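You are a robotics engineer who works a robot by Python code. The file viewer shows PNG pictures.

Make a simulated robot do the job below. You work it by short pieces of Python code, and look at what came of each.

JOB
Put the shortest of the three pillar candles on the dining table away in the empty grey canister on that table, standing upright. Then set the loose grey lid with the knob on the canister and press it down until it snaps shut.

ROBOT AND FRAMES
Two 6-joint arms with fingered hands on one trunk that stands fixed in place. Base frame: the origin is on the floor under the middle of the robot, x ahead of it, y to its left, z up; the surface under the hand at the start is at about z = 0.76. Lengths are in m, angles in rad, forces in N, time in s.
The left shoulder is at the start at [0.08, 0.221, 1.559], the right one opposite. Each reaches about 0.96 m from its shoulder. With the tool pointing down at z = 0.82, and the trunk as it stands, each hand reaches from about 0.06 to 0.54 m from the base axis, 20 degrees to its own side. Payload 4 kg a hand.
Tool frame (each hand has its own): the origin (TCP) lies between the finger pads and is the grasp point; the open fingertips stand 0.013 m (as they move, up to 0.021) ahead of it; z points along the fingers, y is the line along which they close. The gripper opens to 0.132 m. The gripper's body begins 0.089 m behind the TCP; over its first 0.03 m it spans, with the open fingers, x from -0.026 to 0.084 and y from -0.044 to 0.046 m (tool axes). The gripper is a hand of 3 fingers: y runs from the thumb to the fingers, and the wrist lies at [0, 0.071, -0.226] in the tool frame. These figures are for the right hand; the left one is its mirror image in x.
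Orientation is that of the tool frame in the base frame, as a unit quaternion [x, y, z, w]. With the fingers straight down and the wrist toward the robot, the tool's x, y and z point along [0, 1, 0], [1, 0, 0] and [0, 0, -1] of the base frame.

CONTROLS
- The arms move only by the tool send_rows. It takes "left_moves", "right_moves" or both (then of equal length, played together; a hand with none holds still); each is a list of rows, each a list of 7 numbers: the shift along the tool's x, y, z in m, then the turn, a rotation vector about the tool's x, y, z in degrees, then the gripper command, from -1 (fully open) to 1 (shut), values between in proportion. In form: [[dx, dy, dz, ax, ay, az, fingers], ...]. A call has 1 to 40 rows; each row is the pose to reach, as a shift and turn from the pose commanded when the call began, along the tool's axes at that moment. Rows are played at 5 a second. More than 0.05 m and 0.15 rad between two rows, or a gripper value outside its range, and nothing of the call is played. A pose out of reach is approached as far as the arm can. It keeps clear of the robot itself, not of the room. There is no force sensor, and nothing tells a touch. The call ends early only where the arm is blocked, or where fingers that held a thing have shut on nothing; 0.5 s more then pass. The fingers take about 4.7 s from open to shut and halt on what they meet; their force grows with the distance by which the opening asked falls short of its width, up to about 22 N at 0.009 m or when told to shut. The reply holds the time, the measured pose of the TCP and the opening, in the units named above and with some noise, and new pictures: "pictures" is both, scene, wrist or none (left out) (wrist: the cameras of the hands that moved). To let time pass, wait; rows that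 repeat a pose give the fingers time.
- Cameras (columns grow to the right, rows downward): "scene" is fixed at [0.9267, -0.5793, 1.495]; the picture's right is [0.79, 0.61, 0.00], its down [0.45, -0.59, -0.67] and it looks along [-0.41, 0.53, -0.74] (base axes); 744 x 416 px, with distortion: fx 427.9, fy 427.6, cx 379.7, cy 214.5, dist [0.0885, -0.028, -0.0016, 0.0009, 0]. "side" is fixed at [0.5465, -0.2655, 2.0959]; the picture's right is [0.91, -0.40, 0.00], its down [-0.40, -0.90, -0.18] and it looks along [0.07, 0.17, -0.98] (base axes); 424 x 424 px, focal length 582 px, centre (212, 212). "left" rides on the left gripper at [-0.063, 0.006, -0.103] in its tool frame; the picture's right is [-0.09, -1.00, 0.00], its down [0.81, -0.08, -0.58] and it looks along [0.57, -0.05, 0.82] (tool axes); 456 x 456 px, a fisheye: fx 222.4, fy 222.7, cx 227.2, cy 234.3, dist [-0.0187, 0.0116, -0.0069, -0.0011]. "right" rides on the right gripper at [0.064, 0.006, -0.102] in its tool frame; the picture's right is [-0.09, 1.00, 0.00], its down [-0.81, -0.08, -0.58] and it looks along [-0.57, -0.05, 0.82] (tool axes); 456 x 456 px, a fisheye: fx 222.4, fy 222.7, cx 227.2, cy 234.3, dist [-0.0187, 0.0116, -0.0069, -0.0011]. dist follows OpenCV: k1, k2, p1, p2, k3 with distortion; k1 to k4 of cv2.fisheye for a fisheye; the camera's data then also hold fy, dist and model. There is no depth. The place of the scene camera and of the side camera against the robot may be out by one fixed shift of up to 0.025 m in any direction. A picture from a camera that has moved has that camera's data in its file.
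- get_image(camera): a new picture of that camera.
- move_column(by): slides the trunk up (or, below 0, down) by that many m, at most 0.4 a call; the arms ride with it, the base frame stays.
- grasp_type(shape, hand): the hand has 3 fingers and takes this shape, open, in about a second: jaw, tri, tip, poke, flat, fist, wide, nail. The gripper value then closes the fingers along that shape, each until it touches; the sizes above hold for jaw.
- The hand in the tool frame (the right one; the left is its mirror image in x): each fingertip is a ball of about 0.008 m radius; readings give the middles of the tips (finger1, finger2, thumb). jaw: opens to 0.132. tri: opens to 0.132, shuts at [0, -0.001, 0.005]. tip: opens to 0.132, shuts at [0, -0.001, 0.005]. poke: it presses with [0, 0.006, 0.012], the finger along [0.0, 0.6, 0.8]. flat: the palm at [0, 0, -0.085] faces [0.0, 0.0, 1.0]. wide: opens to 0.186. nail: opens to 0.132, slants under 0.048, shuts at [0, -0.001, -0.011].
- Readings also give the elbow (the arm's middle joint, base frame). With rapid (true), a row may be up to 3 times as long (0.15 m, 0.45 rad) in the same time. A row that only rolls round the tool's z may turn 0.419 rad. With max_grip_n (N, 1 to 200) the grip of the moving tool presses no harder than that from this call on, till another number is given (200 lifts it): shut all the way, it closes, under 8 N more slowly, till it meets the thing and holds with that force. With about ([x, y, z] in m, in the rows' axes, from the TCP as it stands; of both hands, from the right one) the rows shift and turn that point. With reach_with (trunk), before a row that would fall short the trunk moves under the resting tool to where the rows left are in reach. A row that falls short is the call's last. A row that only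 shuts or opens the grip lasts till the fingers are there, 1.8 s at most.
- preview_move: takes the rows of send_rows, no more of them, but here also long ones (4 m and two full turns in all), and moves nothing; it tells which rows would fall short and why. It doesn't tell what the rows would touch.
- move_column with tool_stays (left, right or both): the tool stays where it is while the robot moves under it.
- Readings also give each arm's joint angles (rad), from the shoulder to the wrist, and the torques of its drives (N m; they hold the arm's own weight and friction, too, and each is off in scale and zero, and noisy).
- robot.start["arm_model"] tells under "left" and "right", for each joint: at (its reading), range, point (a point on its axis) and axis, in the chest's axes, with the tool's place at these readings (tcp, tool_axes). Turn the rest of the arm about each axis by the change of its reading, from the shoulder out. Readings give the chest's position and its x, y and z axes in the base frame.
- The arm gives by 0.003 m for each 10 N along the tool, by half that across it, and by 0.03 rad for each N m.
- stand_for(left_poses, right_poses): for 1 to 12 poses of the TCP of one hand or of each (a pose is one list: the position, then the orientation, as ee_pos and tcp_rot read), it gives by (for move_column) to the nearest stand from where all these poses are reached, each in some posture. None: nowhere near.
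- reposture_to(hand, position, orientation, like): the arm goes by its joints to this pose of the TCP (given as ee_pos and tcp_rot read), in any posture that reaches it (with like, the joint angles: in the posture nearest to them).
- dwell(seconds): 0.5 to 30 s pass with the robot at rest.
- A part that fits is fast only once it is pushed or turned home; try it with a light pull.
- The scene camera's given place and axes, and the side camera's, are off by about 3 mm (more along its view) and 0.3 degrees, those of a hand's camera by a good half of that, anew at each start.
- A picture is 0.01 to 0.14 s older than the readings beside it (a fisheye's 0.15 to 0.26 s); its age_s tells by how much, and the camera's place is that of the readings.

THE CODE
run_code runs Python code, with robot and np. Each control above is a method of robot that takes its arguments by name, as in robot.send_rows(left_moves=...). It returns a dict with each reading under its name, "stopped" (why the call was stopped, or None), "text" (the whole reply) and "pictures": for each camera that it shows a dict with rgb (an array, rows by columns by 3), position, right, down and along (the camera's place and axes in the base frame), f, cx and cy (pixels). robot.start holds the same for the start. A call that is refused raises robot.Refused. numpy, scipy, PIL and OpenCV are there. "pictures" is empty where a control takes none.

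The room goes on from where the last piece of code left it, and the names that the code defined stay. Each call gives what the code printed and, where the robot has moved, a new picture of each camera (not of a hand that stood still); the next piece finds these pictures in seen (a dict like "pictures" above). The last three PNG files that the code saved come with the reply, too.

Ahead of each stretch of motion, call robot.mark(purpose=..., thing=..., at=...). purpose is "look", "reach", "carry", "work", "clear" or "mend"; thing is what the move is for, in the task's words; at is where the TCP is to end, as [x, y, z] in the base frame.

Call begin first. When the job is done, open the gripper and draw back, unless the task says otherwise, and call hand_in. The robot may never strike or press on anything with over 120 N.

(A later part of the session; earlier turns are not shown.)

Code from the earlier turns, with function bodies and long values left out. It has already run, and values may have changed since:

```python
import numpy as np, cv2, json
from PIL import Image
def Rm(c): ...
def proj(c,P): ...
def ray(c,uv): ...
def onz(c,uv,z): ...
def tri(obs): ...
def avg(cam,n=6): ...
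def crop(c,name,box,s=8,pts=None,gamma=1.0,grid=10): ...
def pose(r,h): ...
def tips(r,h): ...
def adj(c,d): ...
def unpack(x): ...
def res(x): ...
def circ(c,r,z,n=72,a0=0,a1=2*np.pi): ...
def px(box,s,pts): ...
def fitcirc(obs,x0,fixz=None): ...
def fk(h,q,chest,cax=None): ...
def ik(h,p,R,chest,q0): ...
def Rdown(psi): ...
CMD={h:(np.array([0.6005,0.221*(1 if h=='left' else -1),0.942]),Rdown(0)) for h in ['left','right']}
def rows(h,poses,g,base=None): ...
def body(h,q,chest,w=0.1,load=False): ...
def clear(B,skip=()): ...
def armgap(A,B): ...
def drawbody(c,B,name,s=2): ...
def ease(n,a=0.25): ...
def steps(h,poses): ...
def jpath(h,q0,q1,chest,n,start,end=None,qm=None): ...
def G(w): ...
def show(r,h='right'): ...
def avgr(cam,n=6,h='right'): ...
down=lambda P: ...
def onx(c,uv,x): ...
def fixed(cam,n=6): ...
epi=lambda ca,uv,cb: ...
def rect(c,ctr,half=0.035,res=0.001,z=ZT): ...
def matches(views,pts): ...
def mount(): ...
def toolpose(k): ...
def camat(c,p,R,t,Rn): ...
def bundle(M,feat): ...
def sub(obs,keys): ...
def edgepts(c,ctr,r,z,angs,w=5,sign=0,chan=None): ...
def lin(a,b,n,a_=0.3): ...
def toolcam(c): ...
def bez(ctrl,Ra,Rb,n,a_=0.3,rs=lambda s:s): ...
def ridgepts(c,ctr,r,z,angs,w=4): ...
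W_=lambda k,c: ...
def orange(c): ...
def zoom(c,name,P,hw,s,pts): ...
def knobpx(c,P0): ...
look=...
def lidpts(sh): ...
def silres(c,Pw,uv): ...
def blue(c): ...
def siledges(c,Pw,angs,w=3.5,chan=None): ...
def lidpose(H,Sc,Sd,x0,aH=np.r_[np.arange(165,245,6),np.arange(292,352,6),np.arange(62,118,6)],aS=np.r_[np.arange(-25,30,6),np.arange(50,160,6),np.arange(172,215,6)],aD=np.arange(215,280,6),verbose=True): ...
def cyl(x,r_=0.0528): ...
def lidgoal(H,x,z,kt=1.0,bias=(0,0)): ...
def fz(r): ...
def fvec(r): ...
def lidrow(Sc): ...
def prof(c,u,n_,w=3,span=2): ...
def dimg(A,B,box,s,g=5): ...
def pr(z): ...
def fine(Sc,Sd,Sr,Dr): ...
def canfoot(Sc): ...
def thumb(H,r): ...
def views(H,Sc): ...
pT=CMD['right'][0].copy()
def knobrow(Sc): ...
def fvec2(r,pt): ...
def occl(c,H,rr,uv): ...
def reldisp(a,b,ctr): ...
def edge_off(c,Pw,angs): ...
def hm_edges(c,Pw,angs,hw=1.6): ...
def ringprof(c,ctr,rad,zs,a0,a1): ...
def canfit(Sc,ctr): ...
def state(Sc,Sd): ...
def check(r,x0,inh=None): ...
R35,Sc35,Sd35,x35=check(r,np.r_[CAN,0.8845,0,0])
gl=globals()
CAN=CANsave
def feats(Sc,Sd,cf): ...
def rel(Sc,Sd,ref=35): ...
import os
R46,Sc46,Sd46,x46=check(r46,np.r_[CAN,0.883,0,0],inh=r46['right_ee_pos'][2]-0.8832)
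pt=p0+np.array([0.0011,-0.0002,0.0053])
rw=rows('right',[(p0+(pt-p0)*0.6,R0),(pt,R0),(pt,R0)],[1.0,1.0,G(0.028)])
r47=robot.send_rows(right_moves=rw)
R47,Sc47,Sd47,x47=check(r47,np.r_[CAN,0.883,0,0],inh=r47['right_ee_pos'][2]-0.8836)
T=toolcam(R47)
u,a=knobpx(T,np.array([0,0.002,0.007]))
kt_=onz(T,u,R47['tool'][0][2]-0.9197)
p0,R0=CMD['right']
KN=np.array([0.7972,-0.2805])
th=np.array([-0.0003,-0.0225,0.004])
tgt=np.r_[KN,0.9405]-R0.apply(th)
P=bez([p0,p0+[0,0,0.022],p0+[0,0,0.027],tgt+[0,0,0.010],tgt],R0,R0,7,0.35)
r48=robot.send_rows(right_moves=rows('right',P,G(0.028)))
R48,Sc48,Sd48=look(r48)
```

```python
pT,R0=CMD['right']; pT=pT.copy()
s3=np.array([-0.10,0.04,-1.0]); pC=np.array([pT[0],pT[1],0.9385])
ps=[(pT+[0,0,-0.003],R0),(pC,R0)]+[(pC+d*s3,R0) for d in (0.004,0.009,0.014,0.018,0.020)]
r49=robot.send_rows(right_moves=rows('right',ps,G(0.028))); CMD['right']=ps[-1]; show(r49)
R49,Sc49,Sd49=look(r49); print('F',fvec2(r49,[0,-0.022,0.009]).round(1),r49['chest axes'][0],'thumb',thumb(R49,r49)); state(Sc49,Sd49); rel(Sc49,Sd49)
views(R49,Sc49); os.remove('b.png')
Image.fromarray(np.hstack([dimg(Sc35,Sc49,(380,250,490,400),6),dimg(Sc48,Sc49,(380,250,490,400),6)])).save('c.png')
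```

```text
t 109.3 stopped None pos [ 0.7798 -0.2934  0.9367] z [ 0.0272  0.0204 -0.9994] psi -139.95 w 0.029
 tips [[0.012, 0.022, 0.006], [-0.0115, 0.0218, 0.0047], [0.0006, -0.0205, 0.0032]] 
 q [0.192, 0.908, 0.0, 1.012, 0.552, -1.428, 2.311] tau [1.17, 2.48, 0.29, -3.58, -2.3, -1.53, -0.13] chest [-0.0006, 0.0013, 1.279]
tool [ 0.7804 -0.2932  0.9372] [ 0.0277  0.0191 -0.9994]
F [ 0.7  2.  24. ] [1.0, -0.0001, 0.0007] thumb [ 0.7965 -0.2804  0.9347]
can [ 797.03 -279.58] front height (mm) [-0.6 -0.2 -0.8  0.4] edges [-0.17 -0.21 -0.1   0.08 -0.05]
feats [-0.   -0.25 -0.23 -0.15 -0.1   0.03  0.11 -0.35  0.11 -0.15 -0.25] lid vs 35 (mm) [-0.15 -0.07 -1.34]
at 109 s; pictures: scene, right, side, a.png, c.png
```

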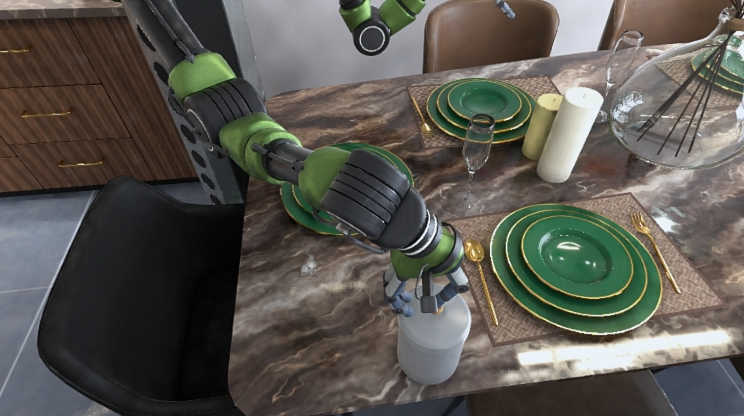

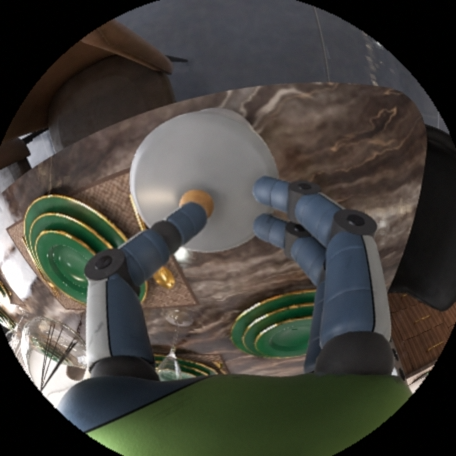

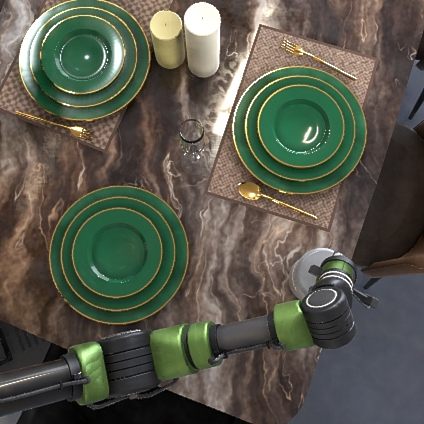

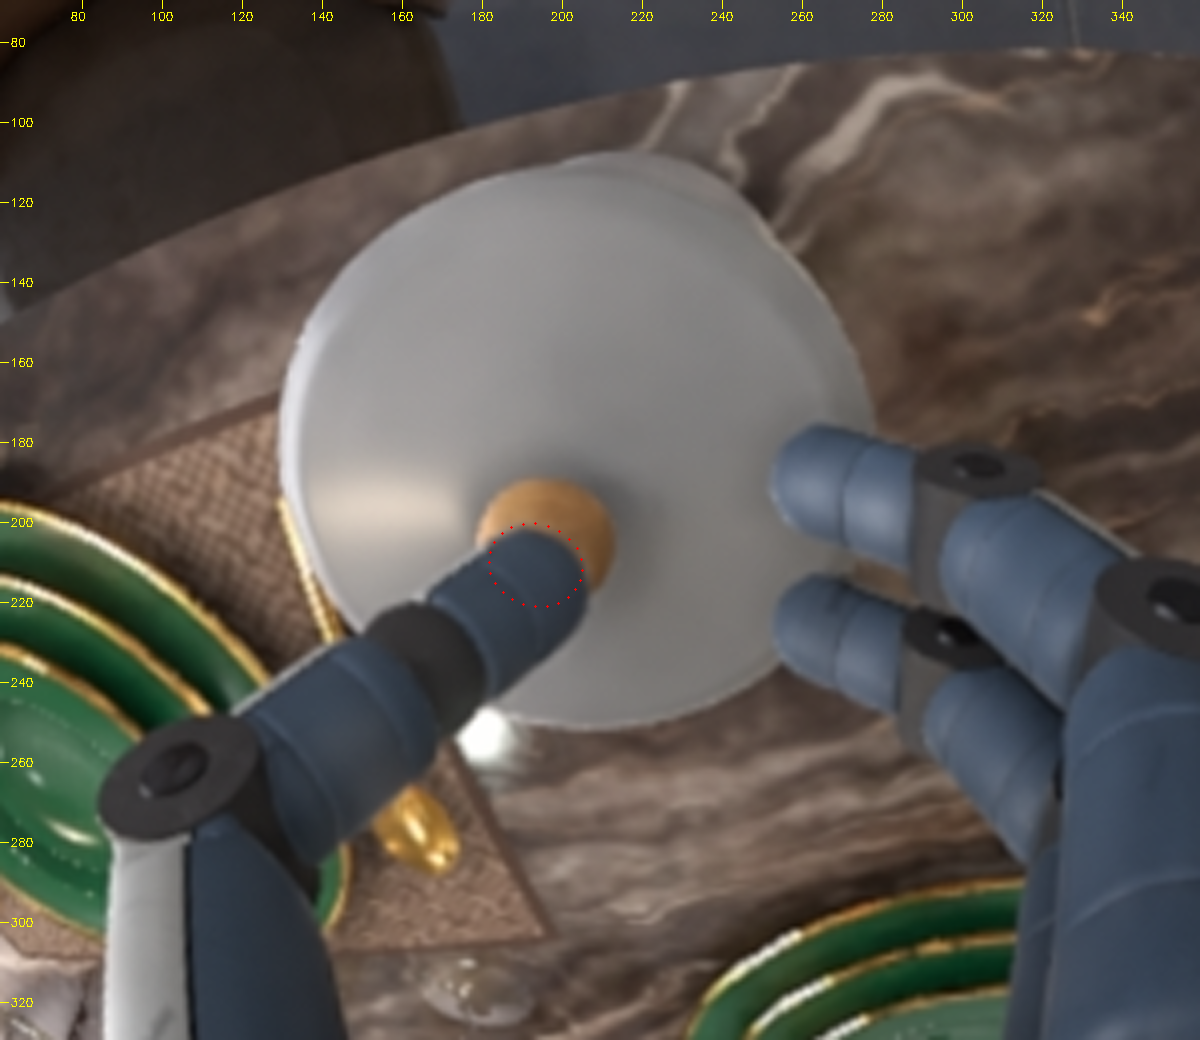

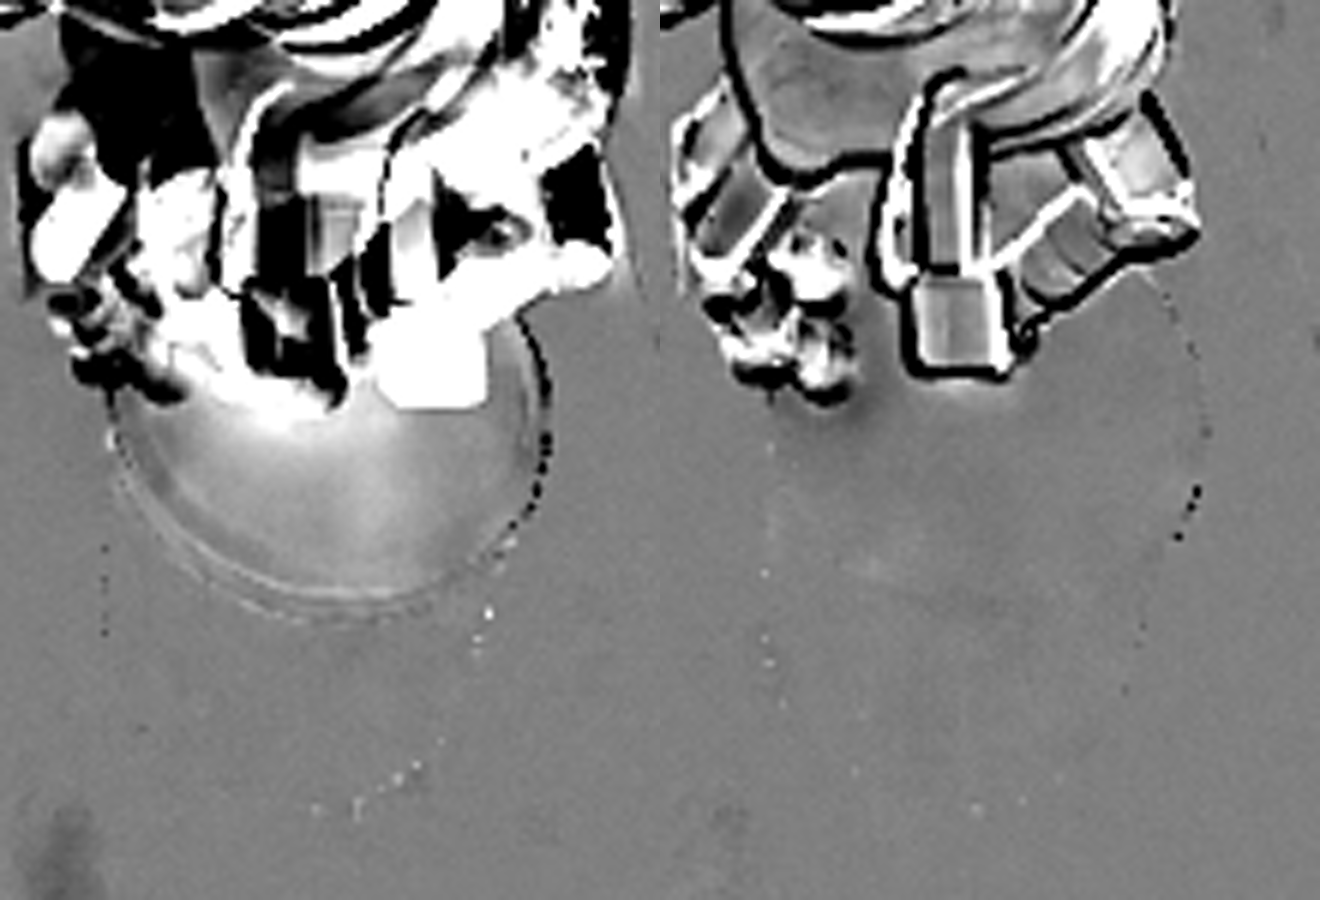

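```python
p0,R0=CMD['right']
end=np.array([0.69,-0.31,1.05])
un=[(pC+d*s3,R0) for d in (0.017,0.012,0.007,0.003,0.0)]+[(pC+[0,0,0.004],R0)]
a0=pC+[0,0,0.004]
back=bez([a0,a0+[0,0,0.05],a0+[-0.02,0,0.09],end],R0,R0,14,0.35)
gs=[G(0.028)]*len(un)+[G(0.028) if p[2]<0.957 else -1.0 for p,_ in back]
rw=rows('right',un+back,np.array(gs))
pv=robot.preview_move(right_moves=rw); print(pv['text'][:400])
```

```text
every row is in reach
right fingertips at the last pose, as now bent (base frame): [[0.681, -0.334, 1.045], [0.666, -0.316, 1.045], [0.706, -0.297, 1.047]]
at 109 s; pictures: scene, side
```

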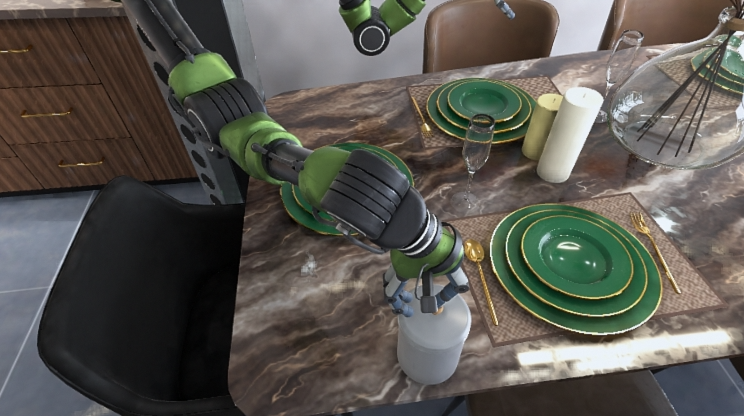

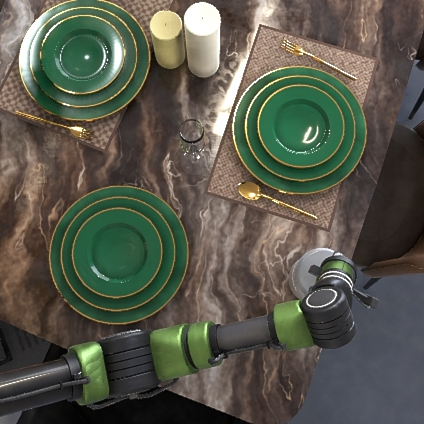

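```python
robot.mark(purpose='clear',thing='grey lid on the canister',at=[float(v) for v in end])
r50=robot.send_rows(right_moves=rw,max_grip_n=200); CMD['right']=back[-1]; show(r50)
R50,Sc50,Sd50=look(r50); state(Sc50,Sd50); rel(Sc50,Sd50)
crop(Sc50,'b.png',(380,250,490,390),s=8)
u=proj(R50,np.array([[CAN[0],CAN[1],0.85]]))[0]; u0,v0=int(u[0]),int(u[1])
crop(R50,'a.png',(max(u0-70,0),max(v0-70,0),u0+70,v0+70),s=7,grid=20)
Image.fromarray(np.hstack([dimg(Sc35,Sc50,(380,250,490,400),6),dimg(Sc48,Sc50,(380,250,490,400),6)])).save('c.png')
```

```text
t 113.7 stopped None pos [ 0.6897 -0.3092  1.0509] z [-0.0037  0.0062 -1.    ] psi -140.05 w 0.1311
 tips [[0.0127, 0.0737, 0.0047], [-0.0118, 0.0739, 0.005], [0.0002, -0.0755, 0.0041]] 
 q [0.243, 0.843, 0.0, 1.536, 0.579, -1.866, 2.524] tau [1.04, 15.2, 0.21, 5.47, 0.46, 0.23, 0.01] chest [0.0047, 0.0007, 1.2794]
tool [ 0.6896 -0.3101  1.0511] [-0.0032  0.0067 -1.    ]
can [ 797.33 -280.45] front height (mm) [-0.7 -0.3 -0.8  0.3] edges [-0.18 -0.21 -0.06  0.06 -0.03]
feats [-0.   -0.3  -0.23 -0.16 -0.04  0.09  0.05  0.25  0.18 -0.13 -0.18] lid vs 35 (mm) [-0.23 -0.   -1.36]
at 114 s; pictures: scene, right, side, b.png, a.png, c.png
```

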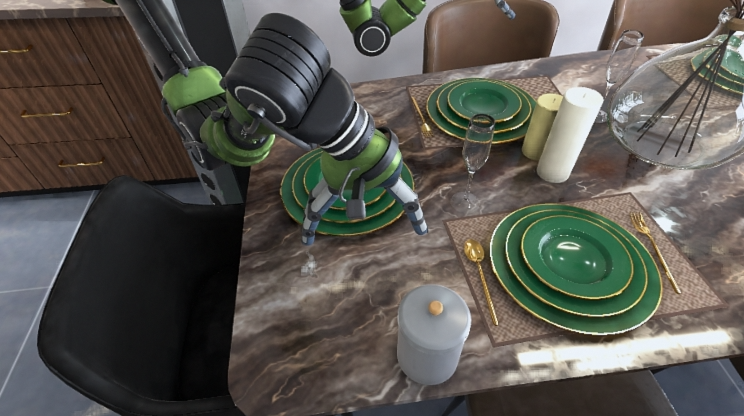

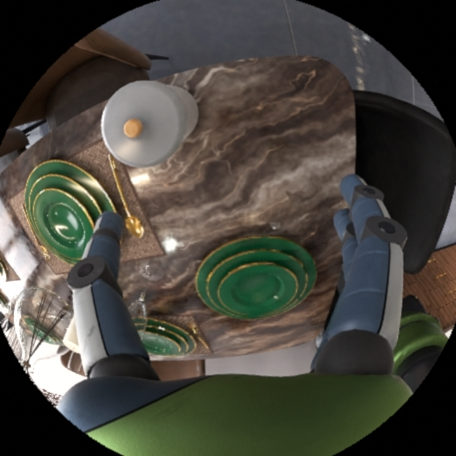

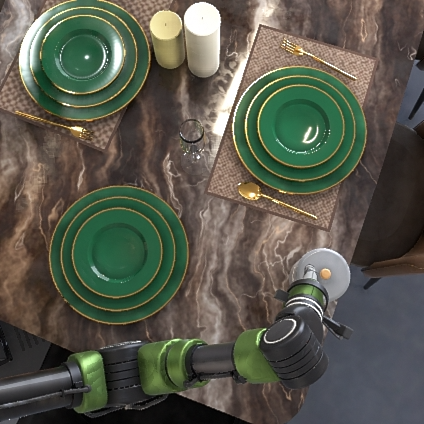

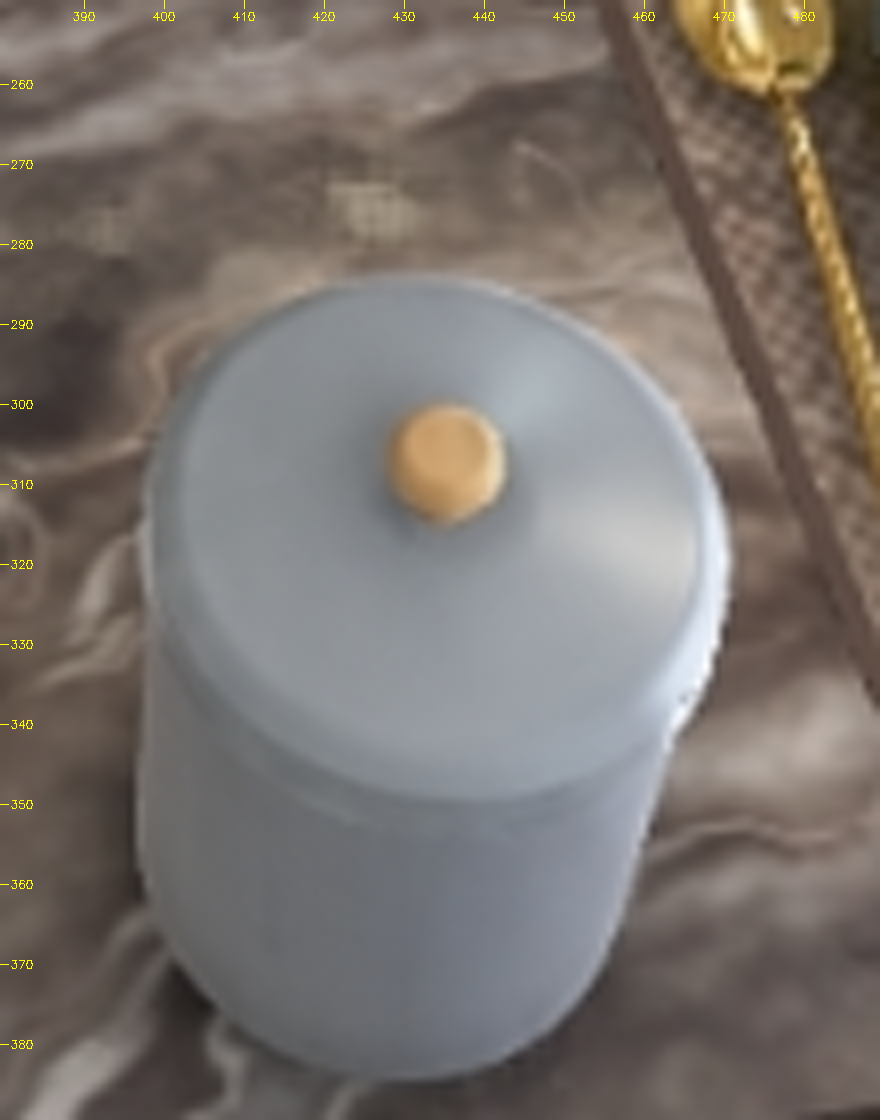

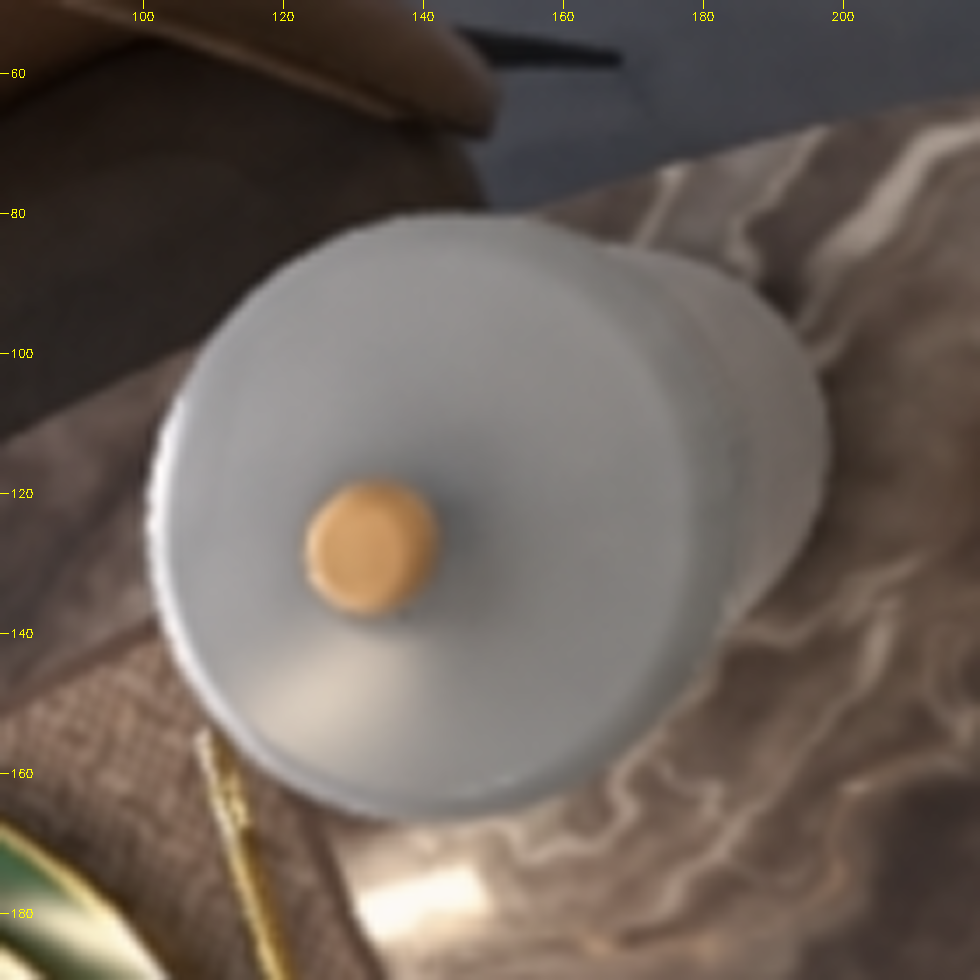

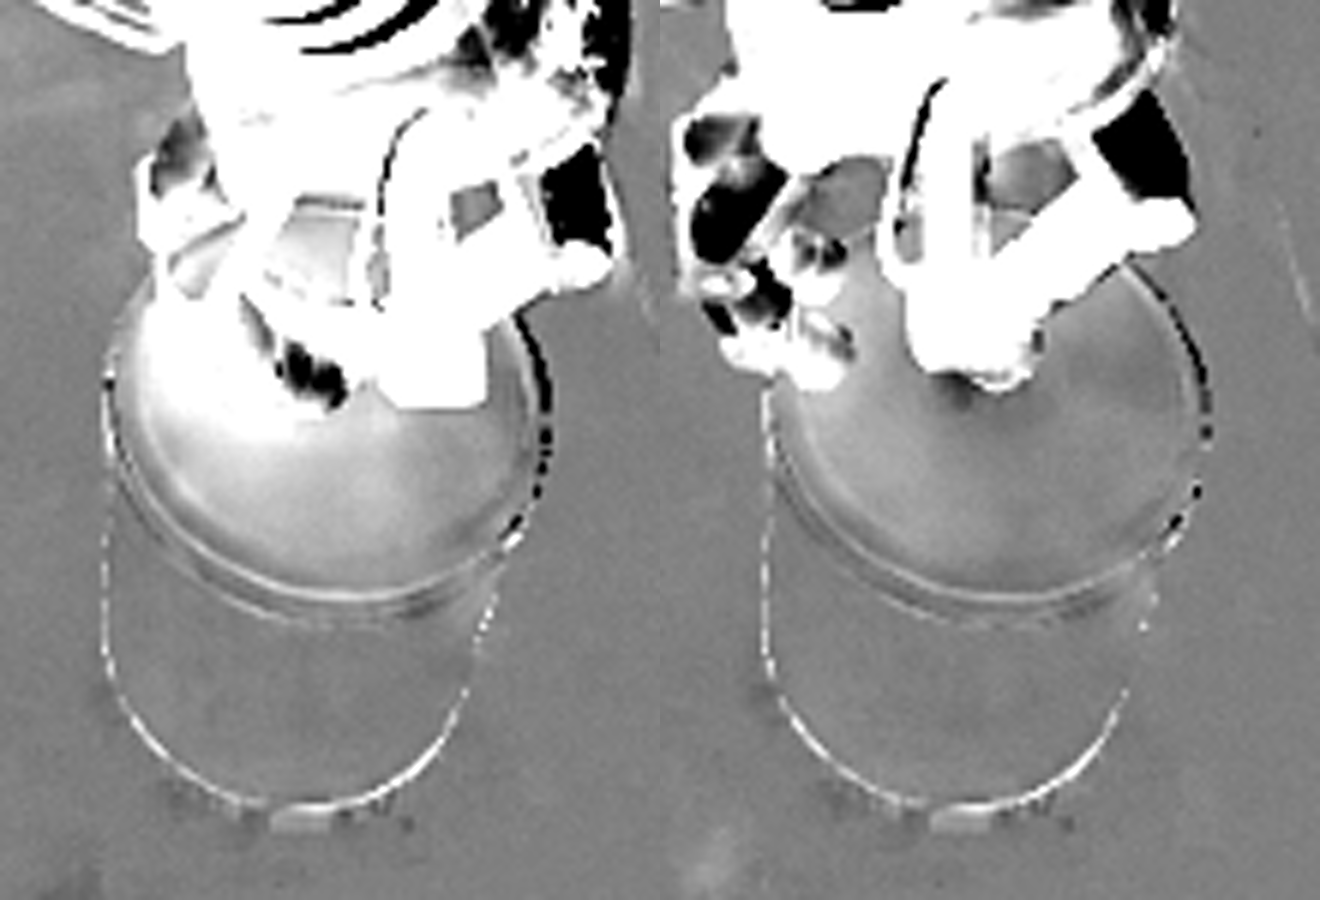

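```python
s0=robot.start['pictures']
A=np.vstack([np.asarray(s0['scene']['rgb'],np.uint8),np.asarray(seen['scene']['rgb'],np.uint8)]); Image.fromarray(A).resize((1116,1248)).save('a.png')
if 'side' in s0:
    B=np.hstack([np.asarray(s0['side']['rgb'],np.uint8),np.asarray(seen['side']['rgb'],np.uint8)]); Image.fromarray(B).resize((1272,636)).save('b.png')
print(r50['left_ee_pos'],r50['left_grip_width'],r50['right_ee_pos'],r50['right_grip_width'])
```

```text
[0.4859, 0.6412, 1.0163] 0.132 [0.6897, -0.3092, 1.0509] 0.1311
at 114 s; pictures: a.png, b.png
```

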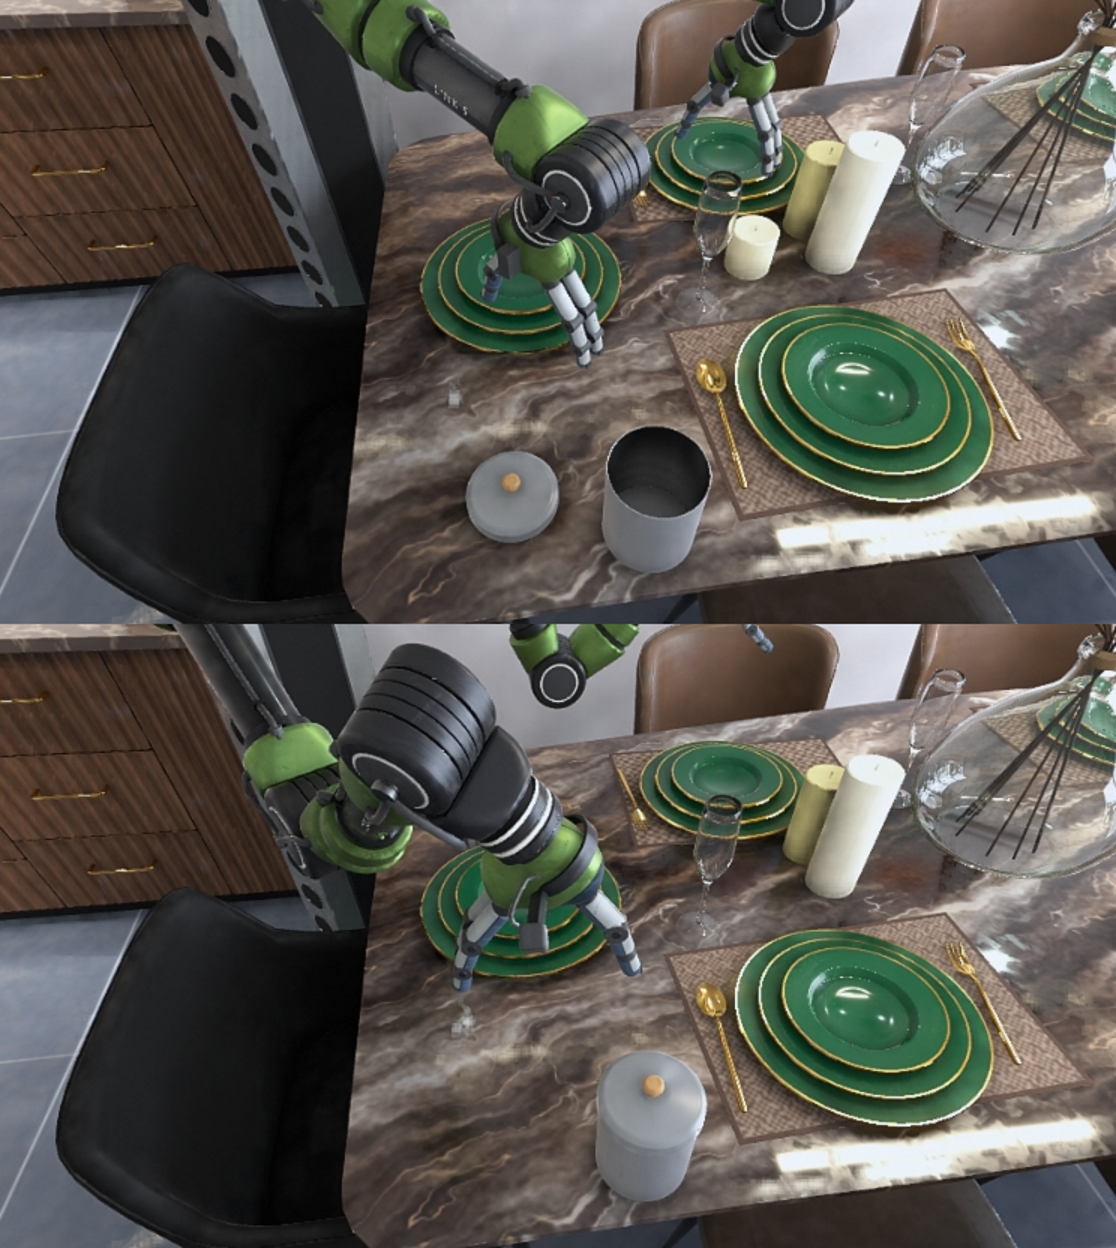

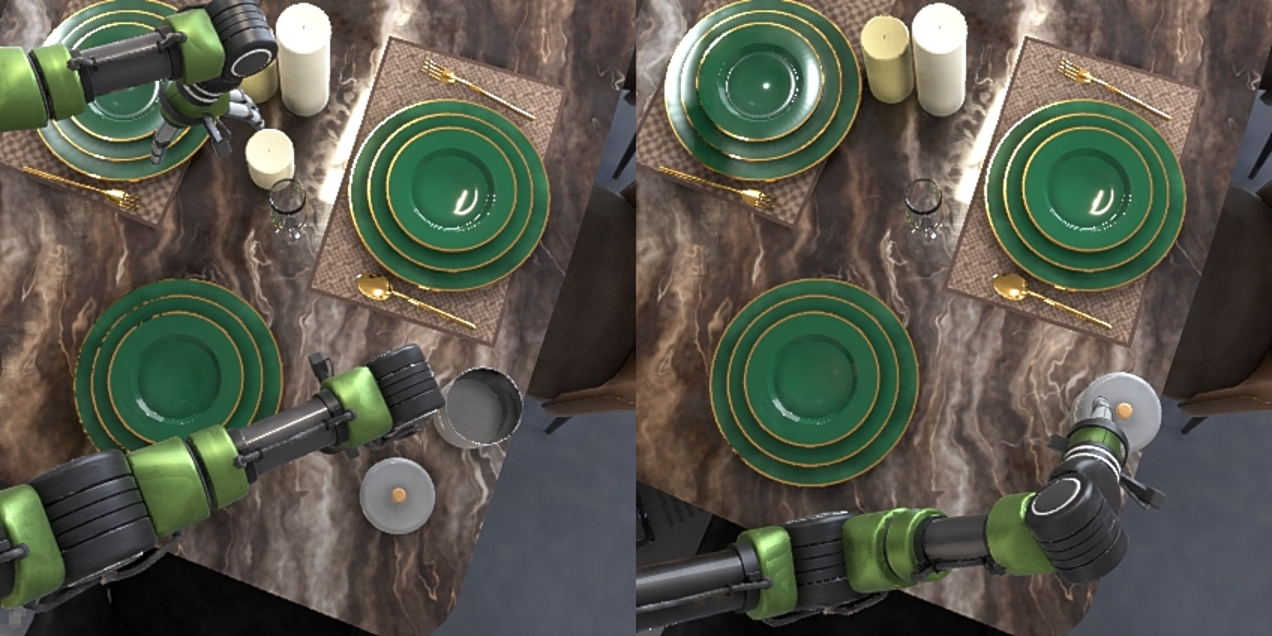

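Request:
hand_in()

```text
Handed in.
```

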